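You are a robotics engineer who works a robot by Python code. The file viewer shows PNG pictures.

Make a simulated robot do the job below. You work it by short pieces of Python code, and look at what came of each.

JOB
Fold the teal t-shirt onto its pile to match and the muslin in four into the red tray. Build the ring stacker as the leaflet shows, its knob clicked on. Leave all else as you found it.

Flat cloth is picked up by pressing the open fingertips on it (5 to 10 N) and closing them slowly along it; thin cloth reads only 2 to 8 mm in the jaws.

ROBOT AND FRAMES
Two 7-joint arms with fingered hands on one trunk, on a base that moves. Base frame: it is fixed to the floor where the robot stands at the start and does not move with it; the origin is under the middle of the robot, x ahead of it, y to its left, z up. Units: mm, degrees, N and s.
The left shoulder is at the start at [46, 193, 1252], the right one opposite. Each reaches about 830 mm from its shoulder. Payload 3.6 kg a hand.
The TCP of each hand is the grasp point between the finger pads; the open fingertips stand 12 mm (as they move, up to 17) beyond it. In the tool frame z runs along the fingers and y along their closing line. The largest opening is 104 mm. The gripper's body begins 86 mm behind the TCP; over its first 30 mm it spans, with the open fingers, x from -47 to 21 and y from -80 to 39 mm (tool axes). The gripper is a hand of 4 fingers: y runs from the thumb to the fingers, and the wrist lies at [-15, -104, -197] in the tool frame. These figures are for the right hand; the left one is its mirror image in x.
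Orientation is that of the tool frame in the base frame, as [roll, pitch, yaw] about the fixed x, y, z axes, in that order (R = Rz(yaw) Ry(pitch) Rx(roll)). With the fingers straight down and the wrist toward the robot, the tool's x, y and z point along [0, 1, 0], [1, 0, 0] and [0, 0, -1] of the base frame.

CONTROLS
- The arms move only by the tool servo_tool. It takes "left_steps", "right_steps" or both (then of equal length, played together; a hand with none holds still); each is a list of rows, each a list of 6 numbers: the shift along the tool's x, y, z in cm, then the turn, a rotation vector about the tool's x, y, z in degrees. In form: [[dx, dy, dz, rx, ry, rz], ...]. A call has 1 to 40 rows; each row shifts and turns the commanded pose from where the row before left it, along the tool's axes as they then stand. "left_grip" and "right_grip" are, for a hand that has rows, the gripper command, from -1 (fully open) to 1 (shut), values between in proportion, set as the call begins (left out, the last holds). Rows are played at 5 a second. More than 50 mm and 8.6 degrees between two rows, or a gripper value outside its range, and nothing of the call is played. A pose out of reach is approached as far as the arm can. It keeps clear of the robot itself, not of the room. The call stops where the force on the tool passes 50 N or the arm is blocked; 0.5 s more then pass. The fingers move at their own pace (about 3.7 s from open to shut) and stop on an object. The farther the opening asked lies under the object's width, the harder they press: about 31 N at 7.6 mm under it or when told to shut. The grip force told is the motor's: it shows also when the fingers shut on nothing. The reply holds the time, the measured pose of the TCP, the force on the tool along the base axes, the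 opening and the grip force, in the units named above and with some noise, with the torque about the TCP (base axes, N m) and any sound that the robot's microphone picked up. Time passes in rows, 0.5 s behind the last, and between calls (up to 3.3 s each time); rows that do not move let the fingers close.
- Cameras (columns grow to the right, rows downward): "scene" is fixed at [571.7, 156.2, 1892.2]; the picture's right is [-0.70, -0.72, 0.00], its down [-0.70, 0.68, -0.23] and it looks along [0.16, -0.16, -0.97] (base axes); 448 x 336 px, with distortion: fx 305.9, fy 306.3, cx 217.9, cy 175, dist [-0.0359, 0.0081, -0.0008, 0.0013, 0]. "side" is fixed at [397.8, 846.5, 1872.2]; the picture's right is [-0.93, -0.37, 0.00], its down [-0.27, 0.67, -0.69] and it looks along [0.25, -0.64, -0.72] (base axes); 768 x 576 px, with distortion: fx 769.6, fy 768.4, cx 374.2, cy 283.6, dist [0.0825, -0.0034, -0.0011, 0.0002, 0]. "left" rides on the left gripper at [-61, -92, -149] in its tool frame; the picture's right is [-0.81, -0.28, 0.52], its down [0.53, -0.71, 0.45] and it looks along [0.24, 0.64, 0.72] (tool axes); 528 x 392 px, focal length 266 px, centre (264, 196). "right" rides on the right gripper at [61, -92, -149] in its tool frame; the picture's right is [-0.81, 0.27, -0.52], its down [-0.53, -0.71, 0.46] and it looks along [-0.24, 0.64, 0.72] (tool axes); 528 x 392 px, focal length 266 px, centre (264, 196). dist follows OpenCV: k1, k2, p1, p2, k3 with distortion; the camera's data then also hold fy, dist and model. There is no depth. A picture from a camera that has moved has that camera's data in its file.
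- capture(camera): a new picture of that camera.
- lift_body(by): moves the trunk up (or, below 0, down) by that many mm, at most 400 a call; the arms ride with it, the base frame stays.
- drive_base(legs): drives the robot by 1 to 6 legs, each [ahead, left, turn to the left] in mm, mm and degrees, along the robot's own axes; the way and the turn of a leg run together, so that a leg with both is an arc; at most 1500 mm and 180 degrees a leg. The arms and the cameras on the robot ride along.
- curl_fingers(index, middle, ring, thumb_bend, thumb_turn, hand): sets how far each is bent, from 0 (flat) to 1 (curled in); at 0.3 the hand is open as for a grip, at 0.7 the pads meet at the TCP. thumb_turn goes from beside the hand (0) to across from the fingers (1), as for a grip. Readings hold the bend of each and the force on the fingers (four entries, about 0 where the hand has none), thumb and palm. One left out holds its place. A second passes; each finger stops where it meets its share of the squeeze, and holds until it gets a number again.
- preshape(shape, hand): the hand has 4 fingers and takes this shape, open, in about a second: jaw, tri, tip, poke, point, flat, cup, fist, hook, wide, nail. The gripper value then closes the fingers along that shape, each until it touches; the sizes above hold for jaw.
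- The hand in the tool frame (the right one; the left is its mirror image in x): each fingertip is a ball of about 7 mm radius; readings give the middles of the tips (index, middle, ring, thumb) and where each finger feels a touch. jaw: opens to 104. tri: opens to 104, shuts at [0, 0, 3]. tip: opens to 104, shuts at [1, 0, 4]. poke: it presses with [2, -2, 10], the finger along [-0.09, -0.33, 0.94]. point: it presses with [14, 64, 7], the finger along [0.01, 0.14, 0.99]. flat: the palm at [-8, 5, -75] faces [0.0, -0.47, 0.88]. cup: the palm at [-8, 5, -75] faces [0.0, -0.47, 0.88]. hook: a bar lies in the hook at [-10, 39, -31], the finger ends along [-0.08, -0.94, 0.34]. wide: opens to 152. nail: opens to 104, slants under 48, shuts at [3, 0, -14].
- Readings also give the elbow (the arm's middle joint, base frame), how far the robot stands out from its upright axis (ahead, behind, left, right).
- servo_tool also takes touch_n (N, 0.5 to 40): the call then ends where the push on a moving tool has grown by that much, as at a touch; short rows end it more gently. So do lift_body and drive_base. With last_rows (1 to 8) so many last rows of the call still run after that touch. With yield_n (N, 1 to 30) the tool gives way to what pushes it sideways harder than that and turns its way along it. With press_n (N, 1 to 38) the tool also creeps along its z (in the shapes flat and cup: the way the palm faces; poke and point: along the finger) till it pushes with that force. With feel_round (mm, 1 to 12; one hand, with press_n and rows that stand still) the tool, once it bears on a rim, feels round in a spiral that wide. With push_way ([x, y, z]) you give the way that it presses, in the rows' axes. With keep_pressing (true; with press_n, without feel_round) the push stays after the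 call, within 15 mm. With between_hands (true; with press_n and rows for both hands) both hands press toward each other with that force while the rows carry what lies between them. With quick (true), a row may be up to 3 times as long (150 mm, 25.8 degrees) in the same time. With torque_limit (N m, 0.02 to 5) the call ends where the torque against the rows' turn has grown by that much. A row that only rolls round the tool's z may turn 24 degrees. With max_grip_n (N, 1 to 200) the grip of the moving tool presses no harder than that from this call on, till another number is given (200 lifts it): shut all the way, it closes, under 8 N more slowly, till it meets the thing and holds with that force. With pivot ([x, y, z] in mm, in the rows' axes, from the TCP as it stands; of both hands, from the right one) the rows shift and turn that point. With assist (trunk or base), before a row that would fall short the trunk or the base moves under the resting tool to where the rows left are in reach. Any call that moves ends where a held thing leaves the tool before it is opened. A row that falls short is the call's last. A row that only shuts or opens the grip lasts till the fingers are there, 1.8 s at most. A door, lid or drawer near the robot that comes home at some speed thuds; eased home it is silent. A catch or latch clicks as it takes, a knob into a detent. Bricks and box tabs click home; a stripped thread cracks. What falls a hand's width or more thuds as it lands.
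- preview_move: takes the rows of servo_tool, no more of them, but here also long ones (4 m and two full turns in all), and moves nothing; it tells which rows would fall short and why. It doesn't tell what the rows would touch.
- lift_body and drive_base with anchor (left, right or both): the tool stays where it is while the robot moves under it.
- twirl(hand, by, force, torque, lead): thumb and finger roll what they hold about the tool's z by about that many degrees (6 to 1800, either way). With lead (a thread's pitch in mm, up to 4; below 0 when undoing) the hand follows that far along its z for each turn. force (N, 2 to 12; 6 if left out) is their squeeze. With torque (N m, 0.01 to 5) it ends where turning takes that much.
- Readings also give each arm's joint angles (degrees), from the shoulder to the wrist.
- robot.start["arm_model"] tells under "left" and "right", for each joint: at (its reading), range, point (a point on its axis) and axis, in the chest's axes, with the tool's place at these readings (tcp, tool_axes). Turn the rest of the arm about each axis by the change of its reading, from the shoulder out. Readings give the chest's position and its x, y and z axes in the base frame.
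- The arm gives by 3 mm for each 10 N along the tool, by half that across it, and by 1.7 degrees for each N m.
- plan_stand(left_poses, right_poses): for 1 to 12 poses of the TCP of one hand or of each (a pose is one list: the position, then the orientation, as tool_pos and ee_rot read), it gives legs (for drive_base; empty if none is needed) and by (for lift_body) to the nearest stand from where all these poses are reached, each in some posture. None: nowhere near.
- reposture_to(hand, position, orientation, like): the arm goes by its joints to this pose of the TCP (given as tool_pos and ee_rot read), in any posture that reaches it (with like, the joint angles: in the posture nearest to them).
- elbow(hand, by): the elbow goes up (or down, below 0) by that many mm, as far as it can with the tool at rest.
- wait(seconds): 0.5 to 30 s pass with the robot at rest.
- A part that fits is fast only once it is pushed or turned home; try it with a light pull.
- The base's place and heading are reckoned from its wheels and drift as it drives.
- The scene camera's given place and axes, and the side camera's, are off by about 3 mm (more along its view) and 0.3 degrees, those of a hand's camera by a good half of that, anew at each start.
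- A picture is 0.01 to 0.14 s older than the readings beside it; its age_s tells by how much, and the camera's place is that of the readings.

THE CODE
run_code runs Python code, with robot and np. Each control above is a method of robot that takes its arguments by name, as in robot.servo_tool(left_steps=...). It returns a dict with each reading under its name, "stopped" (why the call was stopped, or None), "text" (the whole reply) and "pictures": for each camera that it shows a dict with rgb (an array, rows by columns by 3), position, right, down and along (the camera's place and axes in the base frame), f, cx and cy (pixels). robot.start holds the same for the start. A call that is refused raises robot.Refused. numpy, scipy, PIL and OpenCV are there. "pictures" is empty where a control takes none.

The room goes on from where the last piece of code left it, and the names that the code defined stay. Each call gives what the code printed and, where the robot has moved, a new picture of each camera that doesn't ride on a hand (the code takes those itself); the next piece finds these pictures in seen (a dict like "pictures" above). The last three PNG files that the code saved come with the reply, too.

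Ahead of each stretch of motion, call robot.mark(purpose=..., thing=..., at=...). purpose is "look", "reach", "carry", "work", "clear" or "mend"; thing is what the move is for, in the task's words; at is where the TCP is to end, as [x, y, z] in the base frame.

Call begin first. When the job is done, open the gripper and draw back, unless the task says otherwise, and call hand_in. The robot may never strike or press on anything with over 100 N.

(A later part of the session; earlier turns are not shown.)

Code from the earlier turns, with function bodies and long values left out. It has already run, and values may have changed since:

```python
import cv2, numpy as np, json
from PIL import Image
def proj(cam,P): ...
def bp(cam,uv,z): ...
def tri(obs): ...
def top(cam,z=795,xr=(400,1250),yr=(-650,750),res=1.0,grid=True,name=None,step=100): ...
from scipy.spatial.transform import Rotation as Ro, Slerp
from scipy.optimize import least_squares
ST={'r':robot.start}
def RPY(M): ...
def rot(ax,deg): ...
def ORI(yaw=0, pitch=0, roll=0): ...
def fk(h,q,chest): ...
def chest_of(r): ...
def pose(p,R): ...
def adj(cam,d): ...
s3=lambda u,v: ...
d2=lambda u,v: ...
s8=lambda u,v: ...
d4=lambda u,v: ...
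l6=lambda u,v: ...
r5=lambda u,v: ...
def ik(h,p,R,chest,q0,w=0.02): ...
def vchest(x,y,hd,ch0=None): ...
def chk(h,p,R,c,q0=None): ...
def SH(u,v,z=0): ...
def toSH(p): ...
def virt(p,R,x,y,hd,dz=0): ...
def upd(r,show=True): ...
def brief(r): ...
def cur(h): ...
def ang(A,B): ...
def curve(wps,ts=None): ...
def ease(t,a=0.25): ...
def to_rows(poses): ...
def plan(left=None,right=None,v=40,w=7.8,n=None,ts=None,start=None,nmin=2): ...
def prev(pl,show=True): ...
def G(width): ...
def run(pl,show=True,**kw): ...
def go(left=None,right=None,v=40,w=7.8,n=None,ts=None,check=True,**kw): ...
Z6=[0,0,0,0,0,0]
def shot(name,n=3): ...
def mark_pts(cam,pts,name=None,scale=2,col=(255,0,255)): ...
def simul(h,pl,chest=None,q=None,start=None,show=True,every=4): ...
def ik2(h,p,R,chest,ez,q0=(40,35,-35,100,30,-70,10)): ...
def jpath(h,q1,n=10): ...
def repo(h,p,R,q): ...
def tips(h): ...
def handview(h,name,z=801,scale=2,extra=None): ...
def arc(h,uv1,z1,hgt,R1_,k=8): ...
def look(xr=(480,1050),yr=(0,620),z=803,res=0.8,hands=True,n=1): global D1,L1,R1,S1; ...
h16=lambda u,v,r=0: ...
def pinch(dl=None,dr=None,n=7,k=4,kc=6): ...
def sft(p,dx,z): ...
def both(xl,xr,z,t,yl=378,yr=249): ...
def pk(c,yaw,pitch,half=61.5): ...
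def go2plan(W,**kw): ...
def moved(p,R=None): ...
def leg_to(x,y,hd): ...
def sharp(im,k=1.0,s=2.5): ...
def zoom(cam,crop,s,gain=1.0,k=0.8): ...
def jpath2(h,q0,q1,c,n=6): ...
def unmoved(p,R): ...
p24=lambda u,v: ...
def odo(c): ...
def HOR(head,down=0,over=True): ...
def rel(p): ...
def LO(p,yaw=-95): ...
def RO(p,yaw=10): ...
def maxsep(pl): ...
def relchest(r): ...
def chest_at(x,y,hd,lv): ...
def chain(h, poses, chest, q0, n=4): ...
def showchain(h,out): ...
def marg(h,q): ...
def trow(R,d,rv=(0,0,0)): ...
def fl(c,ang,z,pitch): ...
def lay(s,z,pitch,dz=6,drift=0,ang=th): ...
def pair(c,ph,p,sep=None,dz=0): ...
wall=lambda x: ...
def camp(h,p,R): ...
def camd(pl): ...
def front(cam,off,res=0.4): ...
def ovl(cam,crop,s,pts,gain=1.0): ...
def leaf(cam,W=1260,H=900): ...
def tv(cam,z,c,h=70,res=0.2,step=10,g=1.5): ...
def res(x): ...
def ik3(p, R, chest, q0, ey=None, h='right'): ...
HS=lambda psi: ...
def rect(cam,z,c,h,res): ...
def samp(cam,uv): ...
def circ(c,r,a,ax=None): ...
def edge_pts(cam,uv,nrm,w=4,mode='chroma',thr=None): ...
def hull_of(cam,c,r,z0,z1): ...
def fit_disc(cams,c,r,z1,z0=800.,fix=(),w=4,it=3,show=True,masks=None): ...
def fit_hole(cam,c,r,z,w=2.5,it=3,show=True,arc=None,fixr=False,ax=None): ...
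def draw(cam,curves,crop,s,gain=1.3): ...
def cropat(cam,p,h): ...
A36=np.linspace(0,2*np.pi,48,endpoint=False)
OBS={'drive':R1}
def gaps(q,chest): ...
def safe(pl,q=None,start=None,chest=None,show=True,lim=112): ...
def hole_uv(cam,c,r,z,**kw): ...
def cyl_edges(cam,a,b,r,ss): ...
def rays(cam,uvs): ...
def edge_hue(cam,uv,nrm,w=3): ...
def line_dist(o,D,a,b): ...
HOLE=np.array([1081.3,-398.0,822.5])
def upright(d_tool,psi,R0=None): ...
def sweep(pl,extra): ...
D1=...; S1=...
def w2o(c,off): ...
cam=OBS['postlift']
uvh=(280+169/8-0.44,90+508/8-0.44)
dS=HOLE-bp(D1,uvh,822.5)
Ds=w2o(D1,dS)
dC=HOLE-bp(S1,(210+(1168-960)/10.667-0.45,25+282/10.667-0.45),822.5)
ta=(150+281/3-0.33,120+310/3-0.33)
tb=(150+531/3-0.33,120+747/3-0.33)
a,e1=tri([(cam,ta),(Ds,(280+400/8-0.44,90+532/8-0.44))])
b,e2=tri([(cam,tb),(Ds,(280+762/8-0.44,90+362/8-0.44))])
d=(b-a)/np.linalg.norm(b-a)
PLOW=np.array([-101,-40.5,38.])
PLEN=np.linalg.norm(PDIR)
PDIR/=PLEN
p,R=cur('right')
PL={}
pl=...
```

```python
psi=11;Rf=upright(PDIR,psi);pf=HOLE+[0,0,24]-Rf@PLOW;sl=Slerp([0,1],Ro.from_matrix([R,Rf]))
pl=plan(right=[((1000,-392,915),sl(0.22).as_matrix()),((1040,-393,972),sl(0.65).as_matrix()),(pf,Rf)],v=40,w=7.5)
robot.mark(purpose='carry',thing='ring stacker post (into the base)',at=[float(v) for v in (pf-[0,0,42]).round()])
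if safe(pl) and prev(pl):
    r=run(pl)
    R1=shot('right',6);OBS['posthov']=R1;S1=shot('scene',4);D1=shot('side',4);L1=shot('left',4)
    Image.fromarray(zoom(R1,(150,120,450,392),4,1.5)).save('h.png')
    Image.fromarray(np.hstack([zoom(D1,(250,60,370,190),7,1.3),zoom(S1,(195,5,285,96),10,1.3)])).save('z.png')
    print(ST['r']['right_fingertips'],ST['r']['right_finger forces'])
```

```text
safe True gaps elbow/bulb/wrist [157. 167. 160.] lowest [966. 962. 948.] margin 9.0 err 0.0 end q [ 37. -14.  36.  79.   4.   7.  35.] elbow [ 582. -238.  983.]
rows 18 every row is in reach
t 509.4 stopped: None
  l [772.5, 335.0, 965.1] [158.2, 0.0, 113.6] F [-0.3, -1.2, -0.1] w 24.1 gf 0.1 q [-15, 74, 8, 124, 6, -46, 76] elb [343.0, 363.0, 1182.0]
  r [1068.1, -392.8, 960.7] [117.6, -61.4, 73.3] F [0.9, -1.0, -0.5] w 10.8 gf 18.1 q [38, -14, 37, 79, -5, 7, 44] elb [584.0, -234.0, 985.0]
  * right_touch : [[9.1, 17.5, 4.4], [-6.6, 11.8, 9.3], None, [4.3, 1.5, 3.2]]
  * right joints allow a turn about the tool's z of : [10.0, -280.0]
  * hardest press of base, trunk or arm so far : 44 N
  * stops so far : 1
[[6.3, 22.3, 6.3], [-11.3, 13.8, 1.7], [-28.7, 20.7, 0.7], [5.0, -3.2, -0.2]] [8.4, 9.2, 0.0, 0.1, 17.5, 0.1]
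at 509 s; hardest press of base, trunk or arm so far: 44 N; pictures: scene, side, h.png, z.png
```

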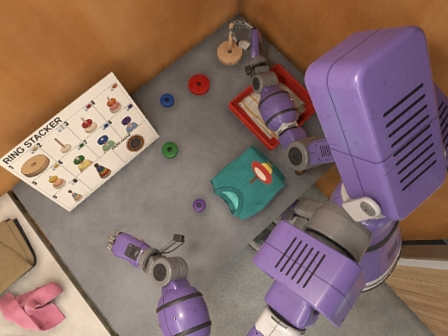

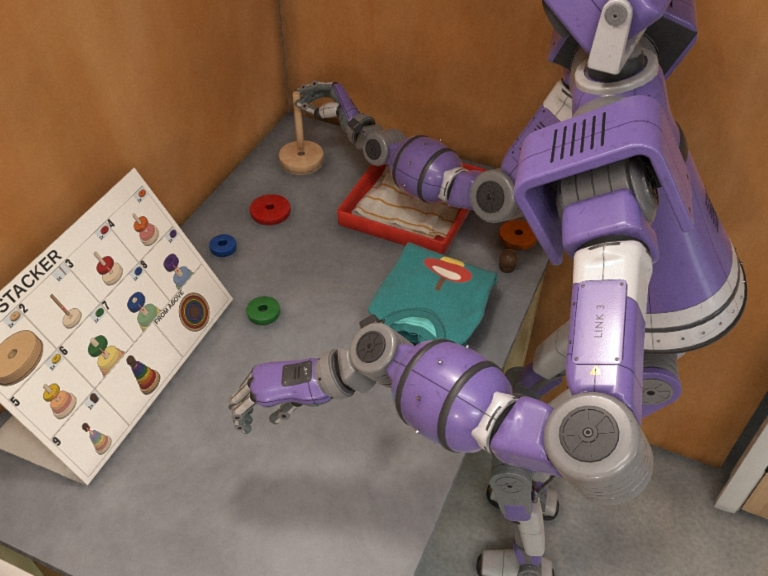

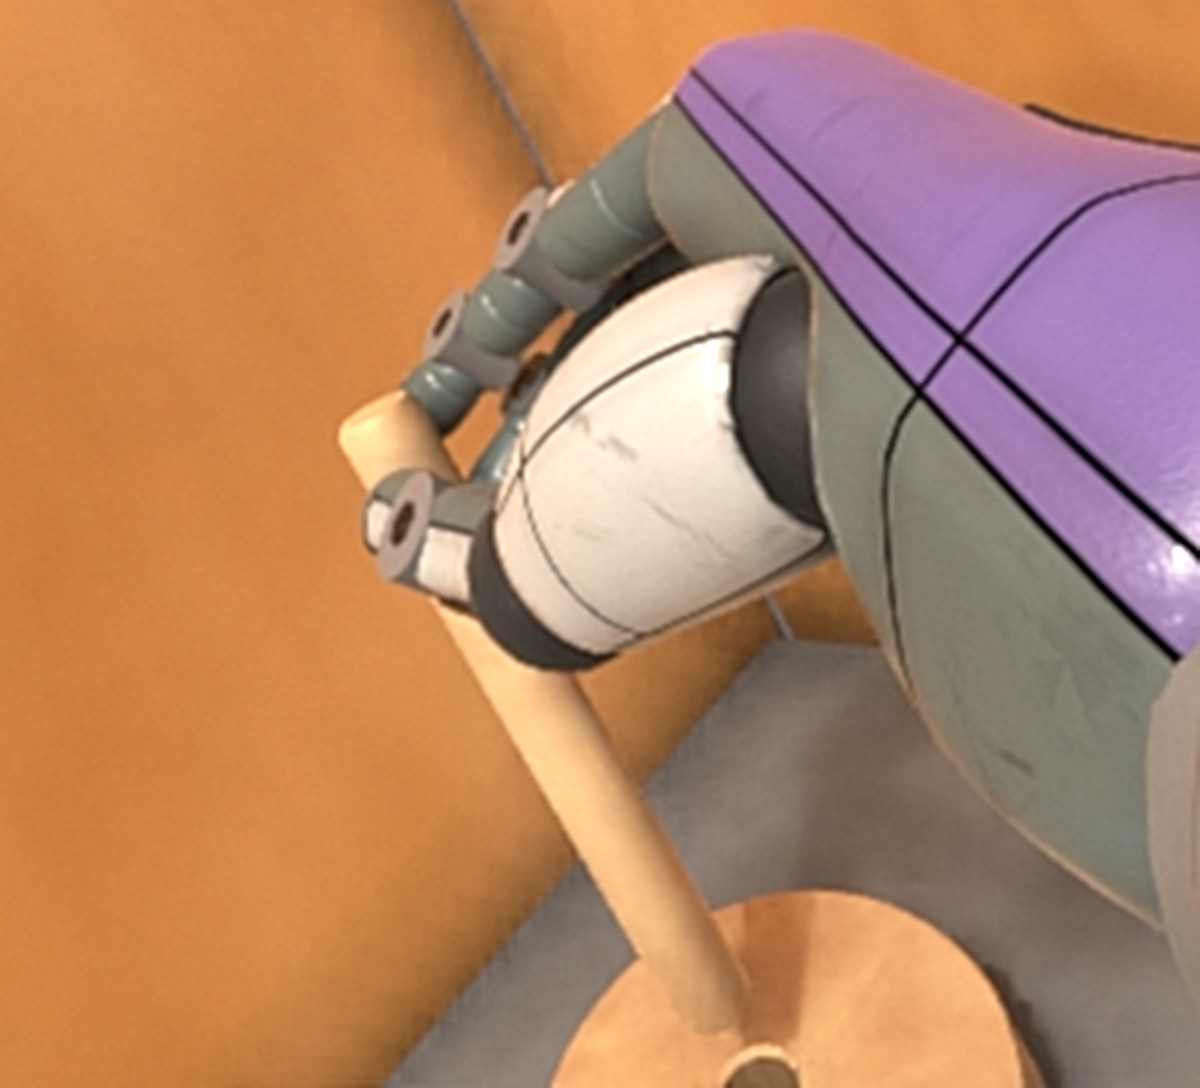

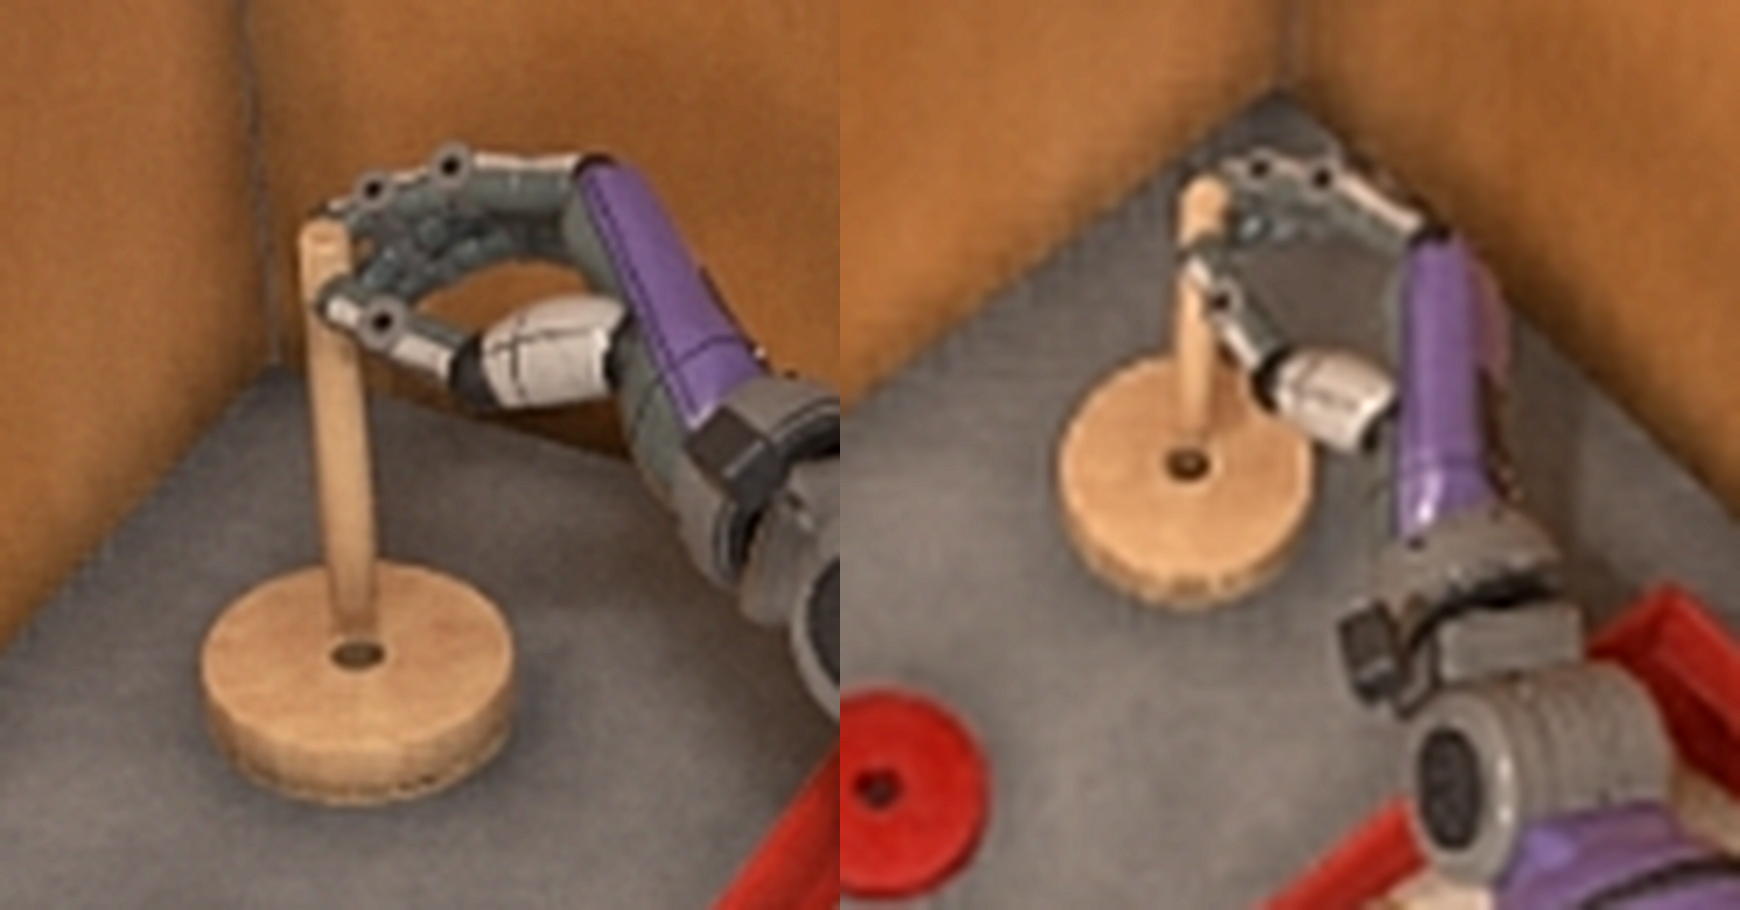

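```python
def dark_centroid(cam,uv,rad):
    u,v=int(round(uv[0])),int(round(uv[1]));I=cam['rgb'][v-rad:v+rad+1,u-rad:u+rad+1].astype(float).sum(-1)
    w=np.clip((np.percentile(I,70)*0.85-I),0,None);w=np.minimum(w,0.6*w.max());Y,X=np.mgrid[v-rad:v+rad+1,u-rad:u+rad+1];return np.array([(w*X).sum(),(w*Y).sum()])/w.sum()
Ds=w2o(D1,dS);Ss=w2o(S1,dC);cam=OBS['posthov']
u=dark_centroid(D1,proj(Ds,HOLE[None])[0],6);dS=HOLE-bp(D1,u,822.5);Ds=w2o(D1,dS)
u=dark_centroid(S1,proj(Ss,HOLE[None])[0],4);dC=HOLE-bp(S1,u,822.5);Ss=w2o(S1,dC);print(dS.round(2),dC.round(2))
hh=fit_hole(cam,HOLE[:2],8.1,822.5,arc=(-110,50),fixr=True)
print('left cam hole',proj(L1,HOLE[None]))
def rectv(cam,c,zr,h=30,res=0.2):
    v=np.array(c[:2])-cam['position'][:2];v/=np.linalg.norm(v);e=np.array([v[1],-v[0],0])
    U,V=np.meshgrid(np.arange(-h,h,res),np.arange(zr[1],zr[0],-res));P=np.array([c[0],c[1],0])+U[...,None]*e+V[...,None]*np.array([0,0,1.])
    uv=proj(cam,P.reshape(-1,3)).reshape(U.shape+(2,)).astype(np.float32);im=cv2.remap(cam['rgb'],uv[...,0],uv[...,1],cv2.INTER_CUBIC).astype(float)
    im=np.clip(im*200/np.percentile(im,97),0,255).astype(np.uint8)
    for x in (-8,8): cv2.line(im,(int((h+x)/res),0),(int((h+x)/res),im.shape[0]),(0,255,0),1)
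    for z in range(int(np.ceil(zr[0]/10))*10,int(zr[1]),10):
        r=int((zr[1]-z)/res);cv2.line(im,(0,r),(20,r),(255,255,255),1);cv2.putText(im,str(z),(22,r+4),0,0.4,(255,255,255),1)
    return im,e
o=[rectv(c,HOLE,(800,1000)) for c in (cam,Ds,Ss,L1)];print([x[1].round(2) for x in o])
Image.fromarray(np.hstack([x[0] for x in o])).save('z.png')
```

```text
[ 6.71 12.43  0.  ] [8.75 9.46 0.  ]
hole [1081.66 -397.71    8.1 ] res 0.07
left cam hole [[ 4912.10610769 -1620.60318156]]
code190:13: RuntimeWarning: invalid value encountered in divide
  im=np.clip(im*200/np.percentile(im,97),0,255).astype(np.uint8)
code190:13: RuntimeWarning: invalid value encountered in cast
  im=np.clip(im*200/np.percentile(im,97),0,255).astype(np.uint8)
[array([-0.49, -0.87,  0.  ]), array([-0.88, -0.47,  0.  ]), array([-0.75, -0.67,  0.  ]), array([-0.83, -0.55,  0.  ])]
at 509 s; hardest press of base, trunk or arm so far: 44 N; pictures: z.png
```

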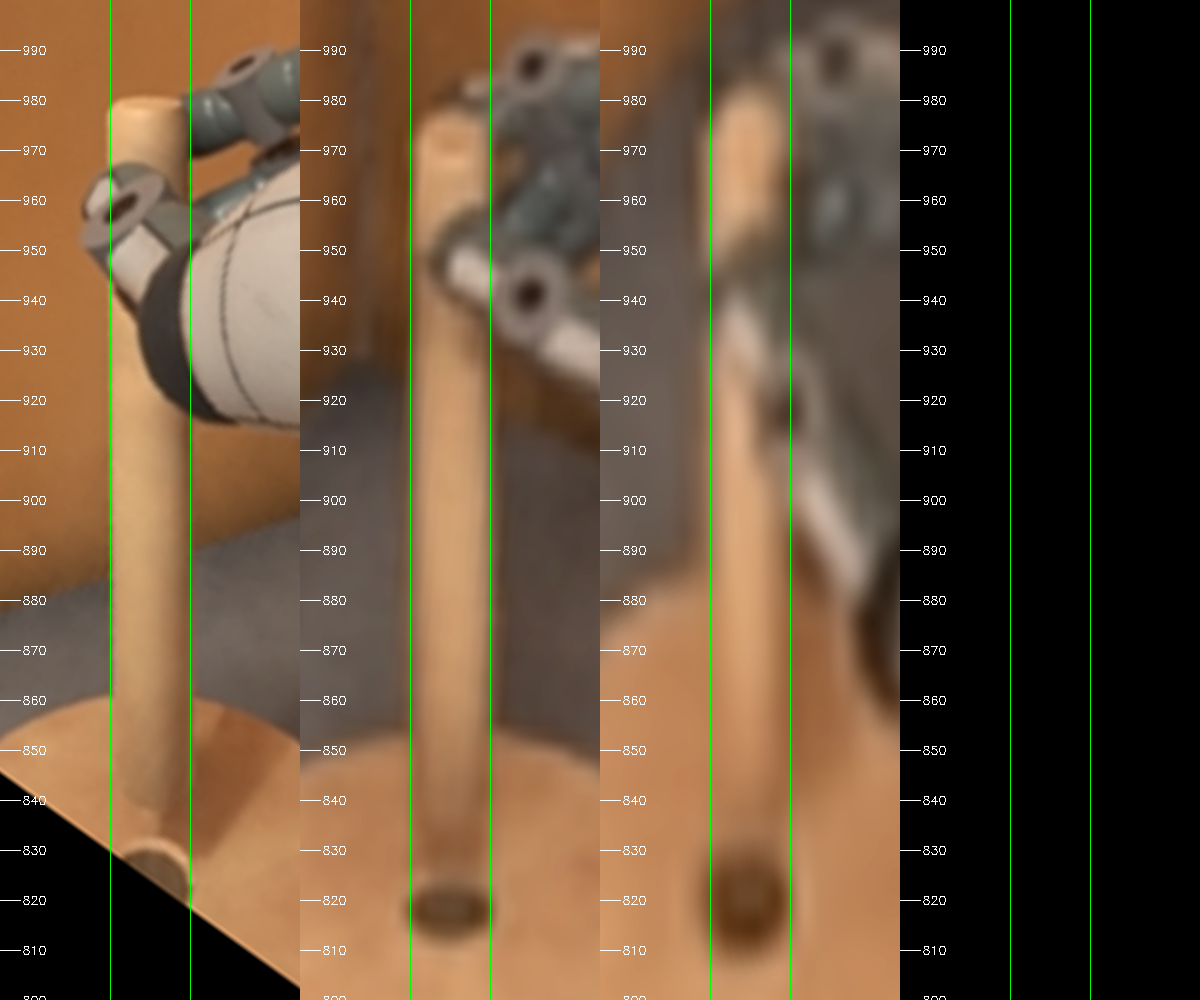

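```python
p,R=cur('right');pins=p.copy()
rows=[trow(R,[0.2,0,-8])]*2+[trow(R,[0,0,-3])]*9
pl={'right_steps':rows}
robot.mark(purpose='work',thing='ring stacker post (into the base)',at=[float(v) for v in (p-[0,0,42]).round()])
if safe(pl,lim=100) or True:
    r=upd(robot.servo_tool(**pl,touch_n=4));print('down',(pins-cur('right')[0]).round(1),r.get('sound'))
    R1=shot('right',3);D1=shot('side',3)
    Image.fromarray(np.hstack([zoom(R1,(200,192,400,392),4,1.5),zoom(D1,(270,80,430,220),800/140,1.3)[:800]])).save('h.png')
    print(ST['r']['right_fingertips'],ST['r']['right_finger forces'])
```

```text
safe True gaps elbow/bulb/wrist [289. 243. 213.] lowest [984. 936. 904.] margin 9.0 err 0.0 end q [ 38. -12.  37.  68.  -4.  16.  45.] elbow [ 589. -248.  984.]
t 512.5 stopped: stopped in row 11 (right hand): the force on the tool changed by as much as was asked; the commanded pose now lies on the row's line, as far along as the tool got
  l [772.4, 335.2, 965.1] [158.2, 0.0, 113.7] F [-0.4, -0.8, 0.2] w 24.1 gf 0.1 q [-15, 74, 8, 124, 6, -46, 76] elb [343.0, 363.0, 1182.0]
  r [1068.2, -393.2, 922.8] [117.8, -61.3, 73.1] F [0.9, -1.2, -0.4] w 0.0 gf 0.0 q [35, -8, 30, 70, 19, 15, 27] elb [580.0, -264.0, 978.0]
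  * right joints allow a turn about the tool's z of : [20.0, -280.0]
  * hardest press of base, trunk or arm so far : 44 N
  * stops so far : 1
  * stopped in row 11 (right hand) : the force on the tool changed by as much as was asked; the commanded pose now lies on the row's line, as far along as the tool got
down [-0.1  0.4 37.9] None
[[6.7, 17.5, 4.7], [-10.5, -0.3, -4.9], [-28.7, 20.7, 0.7], [4.2, 11.5, -5.7]] [0.1, 0.0, 0.0, 0.1, 0.0, 0.0]
at 513 s; hardest press of base, trunk or arm so far: 44 N; pictures: scene, side, h.png
```

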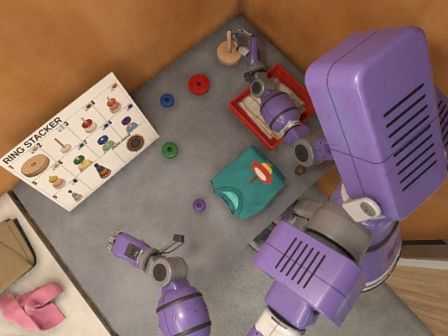

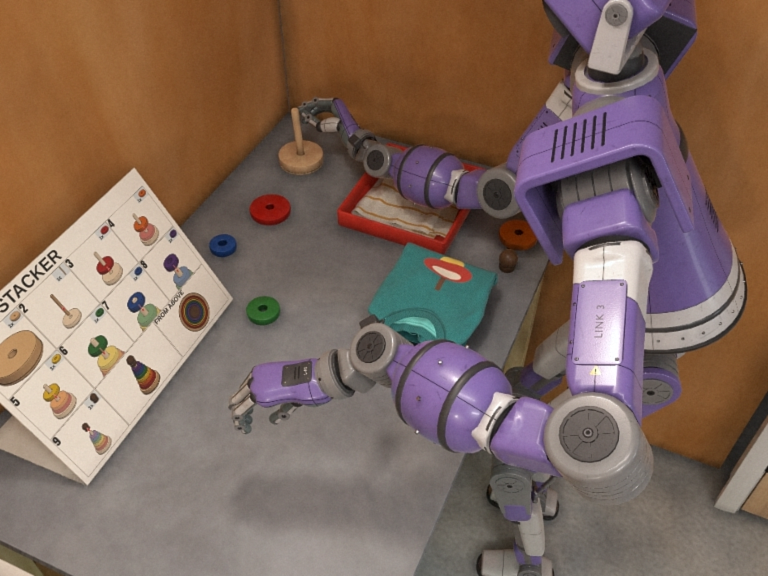

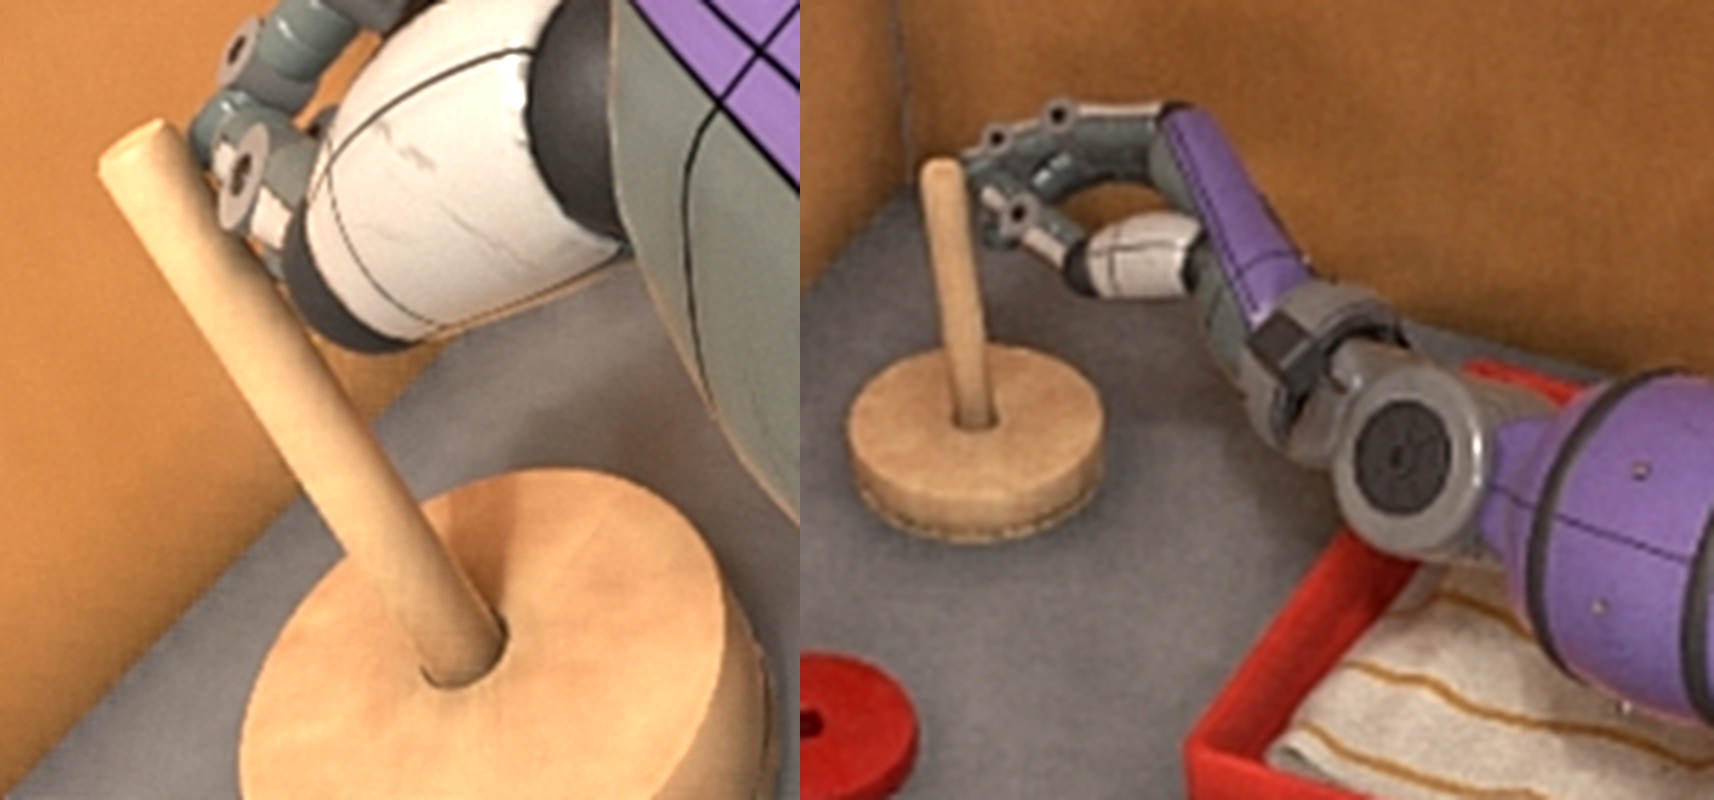

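```python
R1=shot('right',6);OBS['postin']=R1;D1=shot('side',6);S1=shot('scene',4)
dS=np.array([9.5,7,0]);dC=np.array([8.6,6.9,0]);Ds=w2o(D1,dS);Ss=w2o(S1,dC)
o=[rectv(c,HOLE,(790,960),h=60,res=0.2) for c in (R1,Ds,Ss)]
Image.fromarray(np.hstack([x[0] for x in o])).save('z.png')
Image.fromarray(np.hstack([np.clip(top(c,z=822.5,xr=(1020,1140),yr=(-460,-340),res=0.2,step=20)*1.4,0,255).astype(np.uint8) for c in (R1,OBS['posthov'],OBS['postlift'])])).save('t2.png')
```

```text
at 513 s; hardest press of base, trunk or arm so far: 44 N; pictures: z.png, t2.png
```

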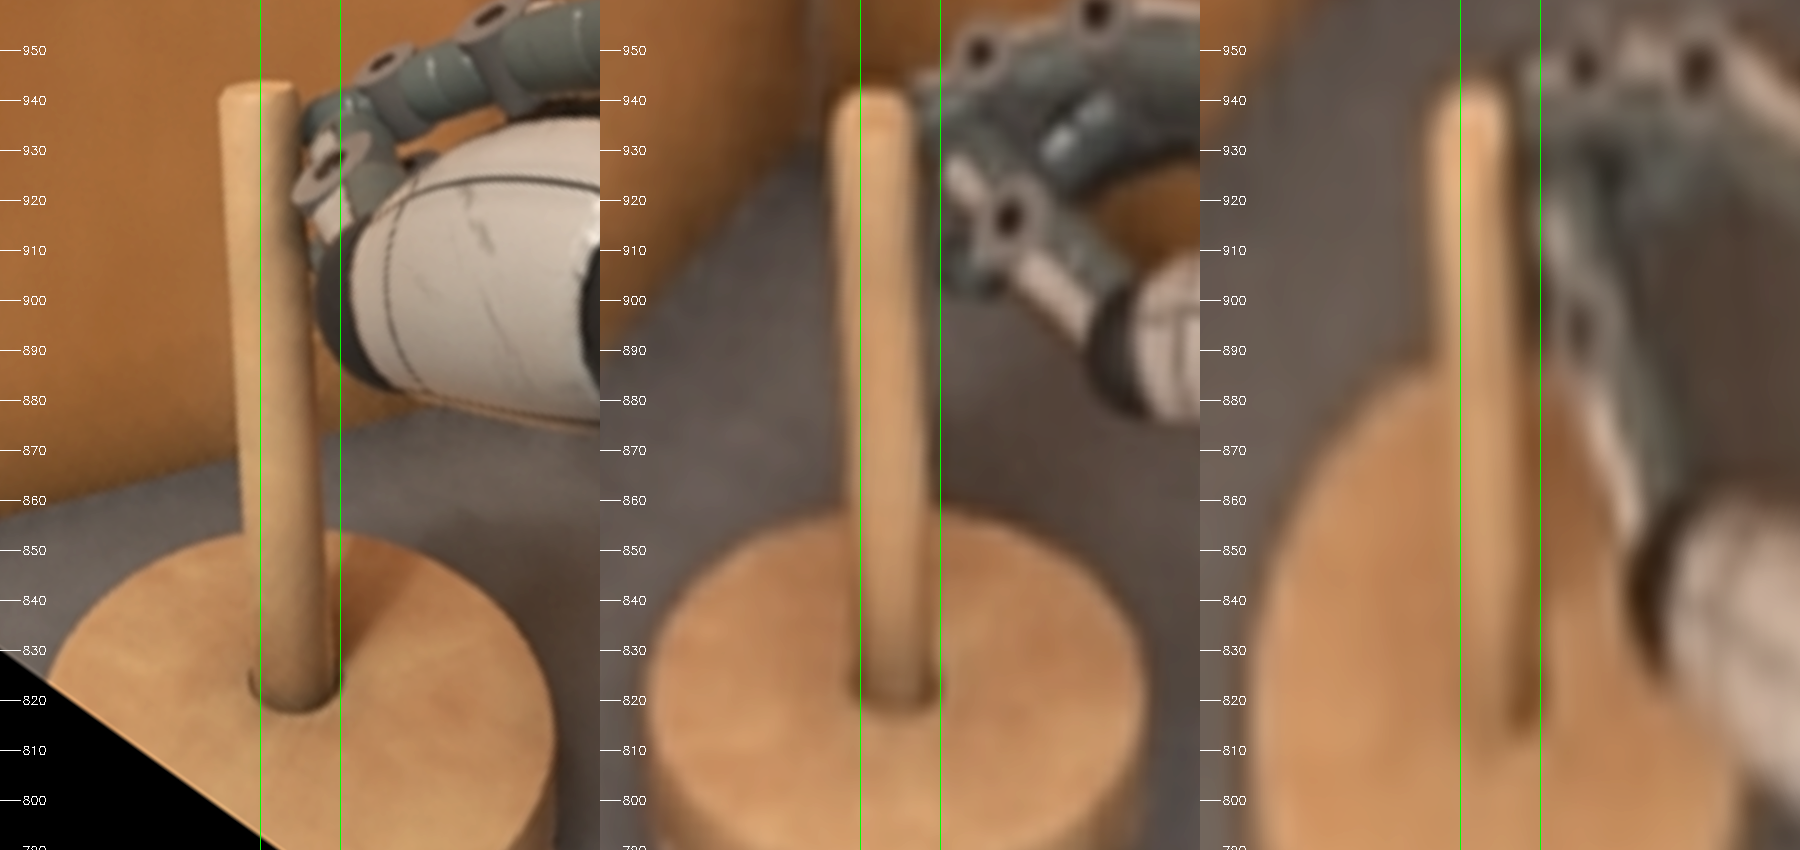

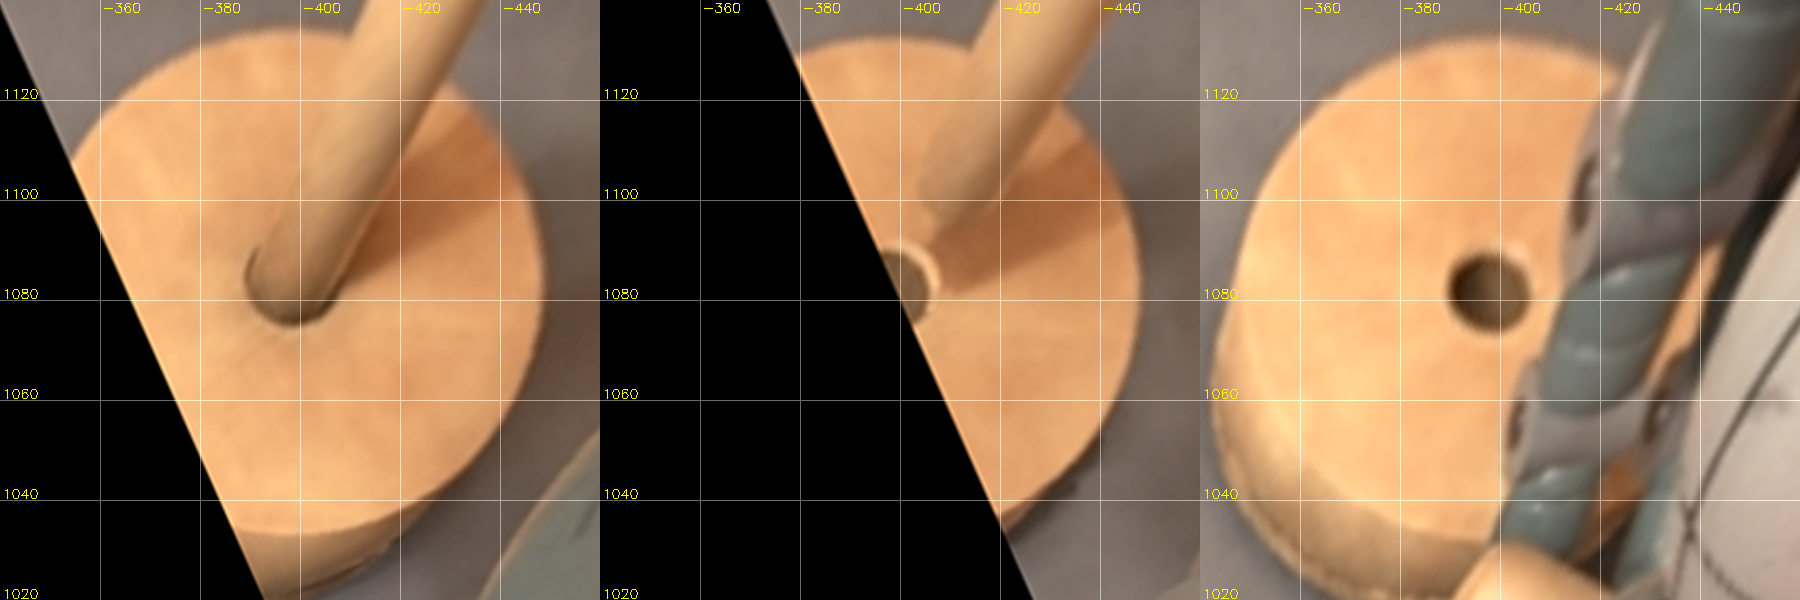

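```python
p,R=cur('right');HOLE=np.array([1083.3,-398.5,822.5]);PT=np.array([1084.2,-391,942])
Rf=ORI(0);sl=Slerp([0,1],Ro.from_matrix([R,Rf]))
pl=plan(right=[(p+[-18,-3,14],sl(0.08).as_matrix()),((1045,-397,975),sl(0.5).as_matrix()),((1078,-392,982),Rf)],v=40,w=8)
for o in sweep(pl,np.array([0,5,5.]))[::2]: print('  ',*o)
robot.mark(purpose='reach',thing='ring stacker post (its top, to press it home)',at=[1084,-391,926])
if safe(pl) and prev(pl):
    r=run(pl)
    if not r['stopped']:
        r=upd(robot.preshape(shape='tri',hand='right'));print(ST['r']['right_fingertips'],ST['r']['right_bend'])
        R1=shot('right',6);OBS['posttop']=R1;Image.fromarray(zoom(R1,(0,0,528,392),3,1.4)).save('h.png')
```

```text
[1065. -394.  925.] [1071. -397.  926.] hand low 873.0 wallgap 78
   [1050. -396.  939.] [1056. -399.  939.] hand low 897.0 wallgap 75
   [1047. -397.  957.] [1053. -399.  957.] hand low 935.0 wallgap 77
   [1045. -397.  971.] [1052. -398.  970.] hand low 953.0 wallgap 76
   [1046. -397.  977.] [1053. -398.  975.] hand low 963.0 wallgap 81
   [1055. -396.  980.] [1061. -396.  977.] hand low 970.0 wallgap 92
   [1068. -393.  982.] [1074. -394.  977.] hand low 975.0 wallgap 98
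   [1077. -392.  982.] [1082. -392.  977.] hand low 977.0 wallgap 105
safe True gaps elbow/bulb/wrist [156. 143. 130.] lowest [968. 939. 914.] margin 14.0 err 0.0 end q [ 61.  20.   5.  71.  14. -80.  -3.] elbow [ 705. -384. 1075.]
rows 16 every row is in reach
t 516.0 stopped: None
  l [772.6, 335.2, 965.0] [158.2, 0.0, 113.6] F [-0.5, -1.3, 0.1] w 24.1 gf 0.2 q [-15, 74, 8, 124, 6, -46, 76] elb [343.0, 363.0, 1182.0]
  r [1077.9, -391.6, 981.5] [-180.0, -0.1, 89.8] F [-0.3, -0.5, -0.6] w 0.0 gf 0.0 q [61, 27, -6, 71, 23, -77, 5] elb [700.0, -418.0, 1084.0]
  * right joints allow a turn about the tool's z of : [80.0, -50.0]
  * hardest press of base, trunk or arm so far : 44 N
  * stops so far : 1
t 516.9 stopped: None
  l [772.5, 335.1, 965.0] [158.2, 0.0, 113.6] F [-0.3, -1.2, 0.3] w 24.1 gf 0.1 q [-15, 74, 8, 124, 6, -46, 76] elb [343.0, 363.0, 1182.0]
  r [1077.8, -391.5, 981.5] [179.9, -0.1, 89.8] F [-0.5, -0.5, -0.4] w 97.0 gf 0.0 q [61, 27, -6, 71, 23, -77, 5] elb [700.0, -418.0, 1084.0]
  * hardest press of base, trunk or arm so far : 44 N
  * stops so far : 1
[[8.4, 54.3, 4.2], [-9.2, 56.9, 3.9], [-25.7, -8.3, -52.0], [-0.1, -57.1, 2.3]] [0.32, 0.32, 0.92, 0.34, 0.98]
at 517 s; hardest press of base, trunk or arm so far: 44 N; pictures: scene, side, h.png
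```

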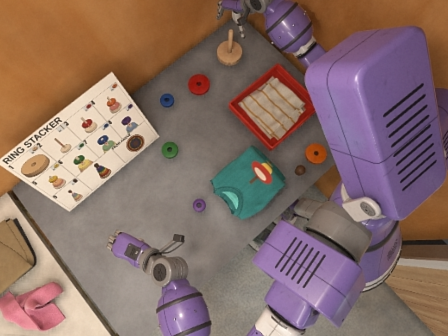

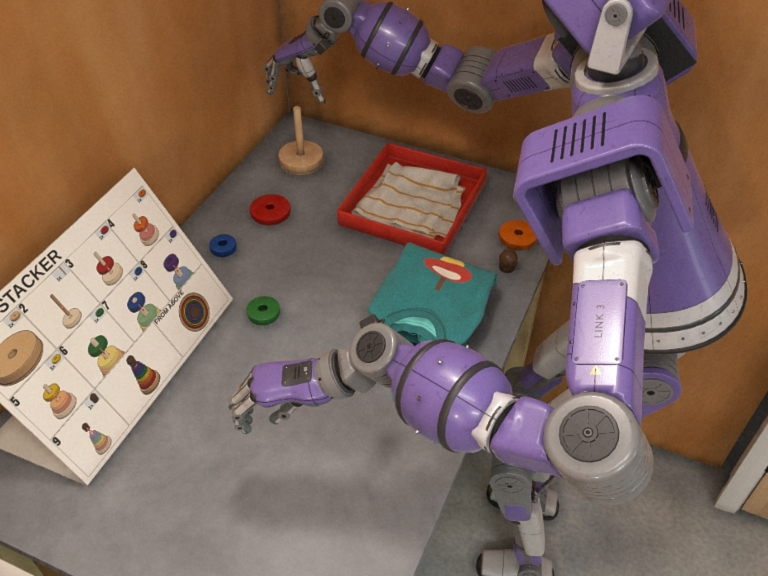

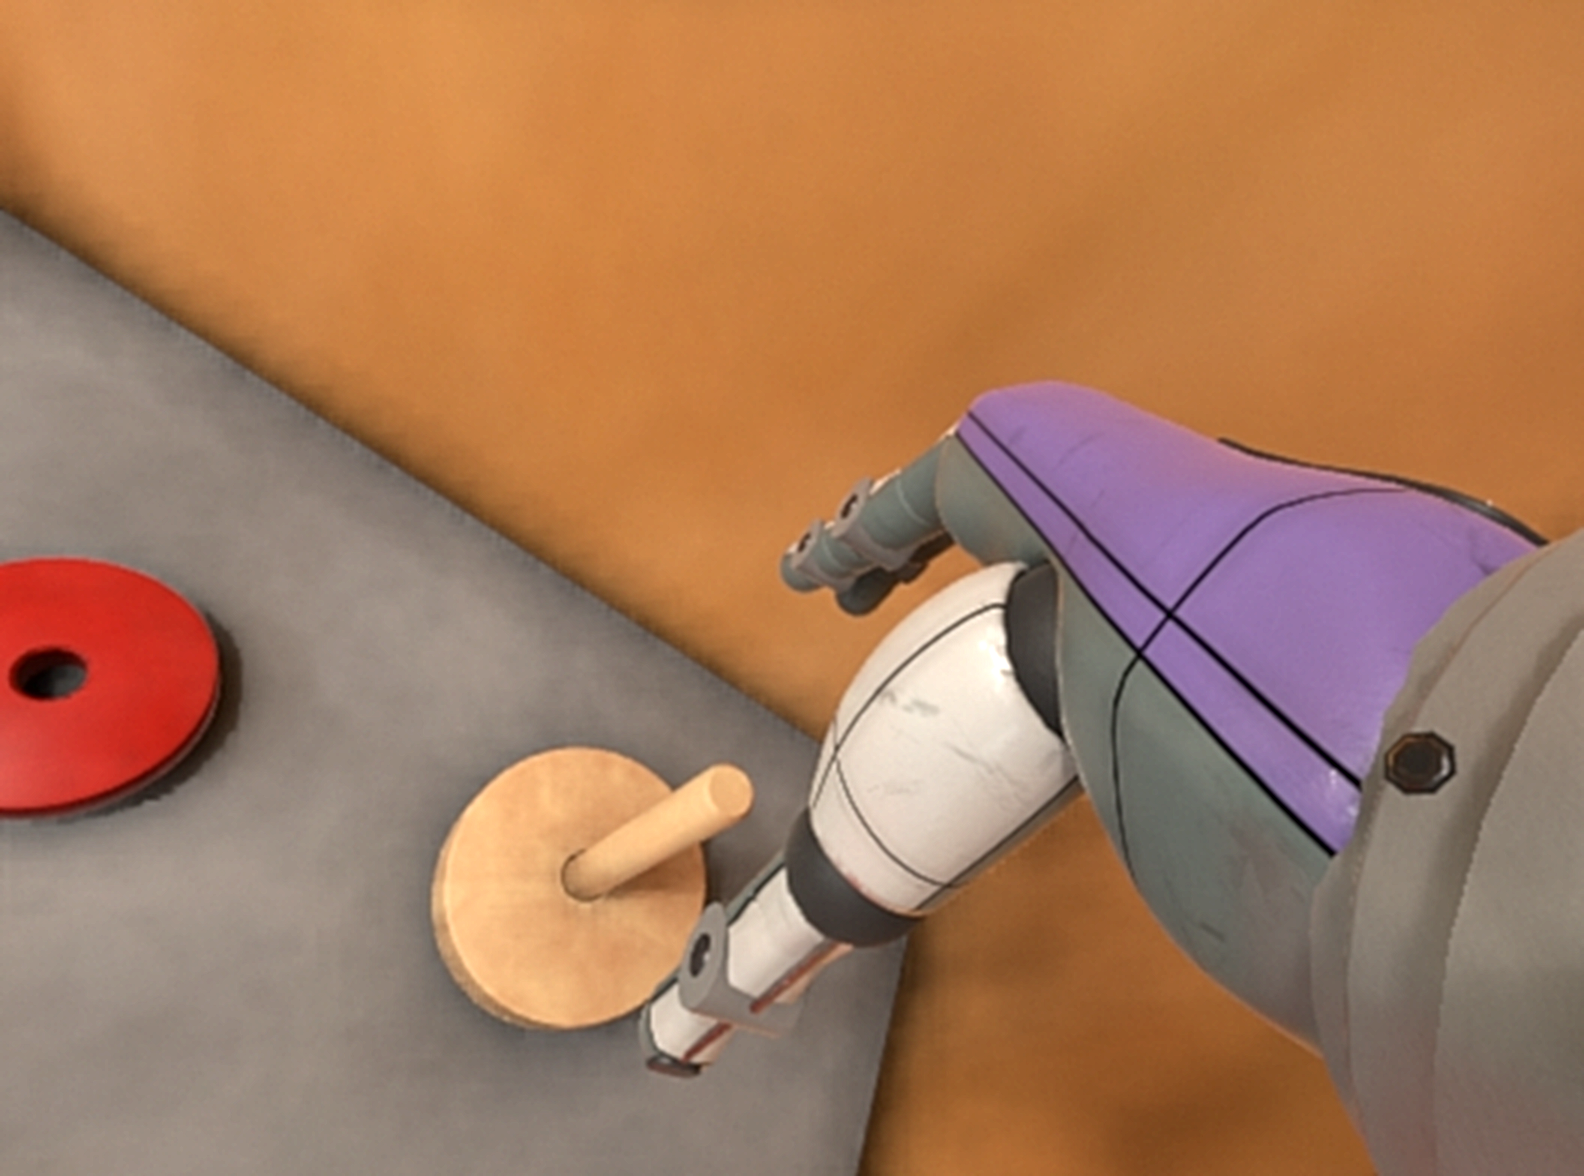

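```python
cam=OBS['posttop']
def fit_rim(cam,c,r,z,arcs,w=2.5,fixr=False,mode='rgb'):
    a=np.radians(np.concatenate([np.arange(a0,a1,3) for a0,a1 in arcs]));x=np.array([c[0],c[1],r],float)
    for k in range(3):
        uv=proj(cam,circ([x[0],x[1],z],x[2],a));n=proj(cam,circ([x[0],x[1],z],x[2]+0.5,a))-uv;n/=np.linalg.norm(n,axis=1)[:,None]
        e,g=edge_pts(cam,uv,n,w if k==0 else 1.5,mode);P=np.array([bp(cam,q,z)[:2] for q in e])
        s=least_squares(lambda y:np.r_[np.linalg.norm(P-y[:2],axis=1)-y[2],(y[2]-r)*(30 if fixr else 0)],x,loss='cauchy',f_scale=0.25);x=s.x
    return x
for z in (938,940,942,944):
    t0=bp(cam,(727/3-0.33,792/3-0.33),z);print(z,t0.round(1),fit_rim(cam,t0,7.5,z,[(-120,60)]).round(2))
Image.fromarray(np.hstack([np.clip(top(cam,z=822.5,xr=(1020,1140),yr=(-460,-340),res=0.15,step=10)*1.3,0,255).astype(np.uint8),np.clip(top(cam,z=942,xr=(1054,1114),yr=(-421,-361),res=0.075,step=5)*1.3,0,255).astype(np.uint8)])).save('t2.png')
tA=proj(OBS['postin'],np.array([HOLE+[0,0,0]]))
c0=OBS['postin'];ut=(200+131/4-0.375,192+141/4-0.375)
print(tri([(cam,(727/3-0.33,791/3-0.33)),(c0,ut)]))
```

```text
938 [1082.3 -398.2  938. ] [1082.87 -398.44    7.22]
940 [1081.3 -397.5  940. ] [1081.87 -397.72    7.15]
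942 [1080.3 -396.8  942. ] [1080.87 -397.02    7.07]
944 [1079.3 -396.1  944. ] [1079.87 -396.3     7.01]
(array([1081.3, -392.8,  943.3]), array([3.7, 3.7]))
at 517 s; hardest press of base, trunk or arm so far: 44 N; pictures: t2.png
```

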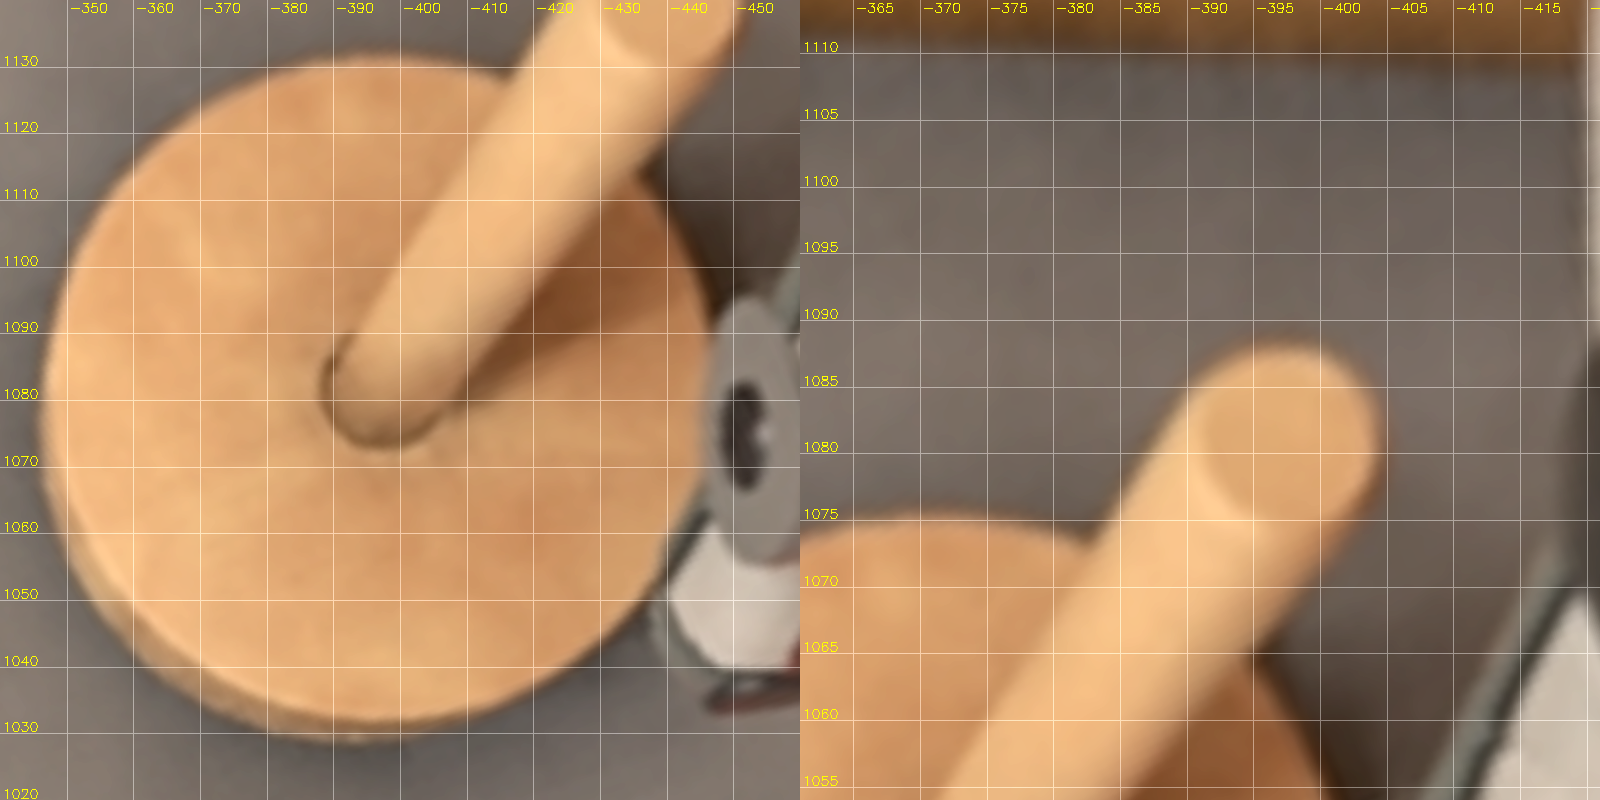

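```python
AX=np.array([1082.0,-397.4])
pl=plan(right=[((1081.5,-396.5,960),ORI(0)),((AX[0],AX[1]+0.3,928),ORI(0))],v=16)
if safe(pl) and prev(pl):
    pl['right_steps']+=[Z6]*4
    r=run(pl,right_grip=1,max_grip_n=30)
    print(ST['r']['right_fingertips'],ST['r']['right_finger forces'])
    R1=shot('right',4);OBS['posthold']=R1;Image.fromarray(zoom(R1,(100,130,400,392),3,1.4)).save('h.png')
```

```text
safe True gaps elbow/bulb/wrist [123. 135. 142.] lowest [1073. 1104. 1125.] margin 39.0 err 0.0 end q [ 59.  26.  -6.  64.  23. -69.   3.] elbow [ 693. -414. 1073.]
rows 5 every row is in reach
t 519.3 stopped: None
  l [772.5, 335.1, 965.1] [158.2, 0.0, 113.6] F [-0.3, -1.2, 0.4] w 24.1 gf 0.1 q [-15, 74, 8, 124, 6, -46, 76] elb [343.0, 363.0, 1182.0]
  r [1082.1, -396.7, 928.0] [179.9, -0.1, 90.3] F [-0.4, -0.3, -0.4] w 59.9 gf 0.0 q [59, 26, -6, 64, 23, -69, 2] elb [693.0, -414.0, 1073.0]
  * left_mean force : [-0.23, -1.2, 0.27]
  * right_mean force : [-0.36, -0.4, -0.37]
  * right joints allow a turn about the tool's z of : [80.0, -40.0]
  * hardest press of base, trunk or arm so far : 44 N
  * stops so far : 1
[[7.6, 55.9, 3.9], [-8.6, 24.0, 4.2], [-24.7, -6.6, -54.8], [0.1, -31.8, 2.9]] [0.0, 0.1, 0.0, 0.1, 0.1, 0.0]
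at 521 s; hardest press of base, trunk or arm so far: 44 N; pictures: scene, side, h.png
```

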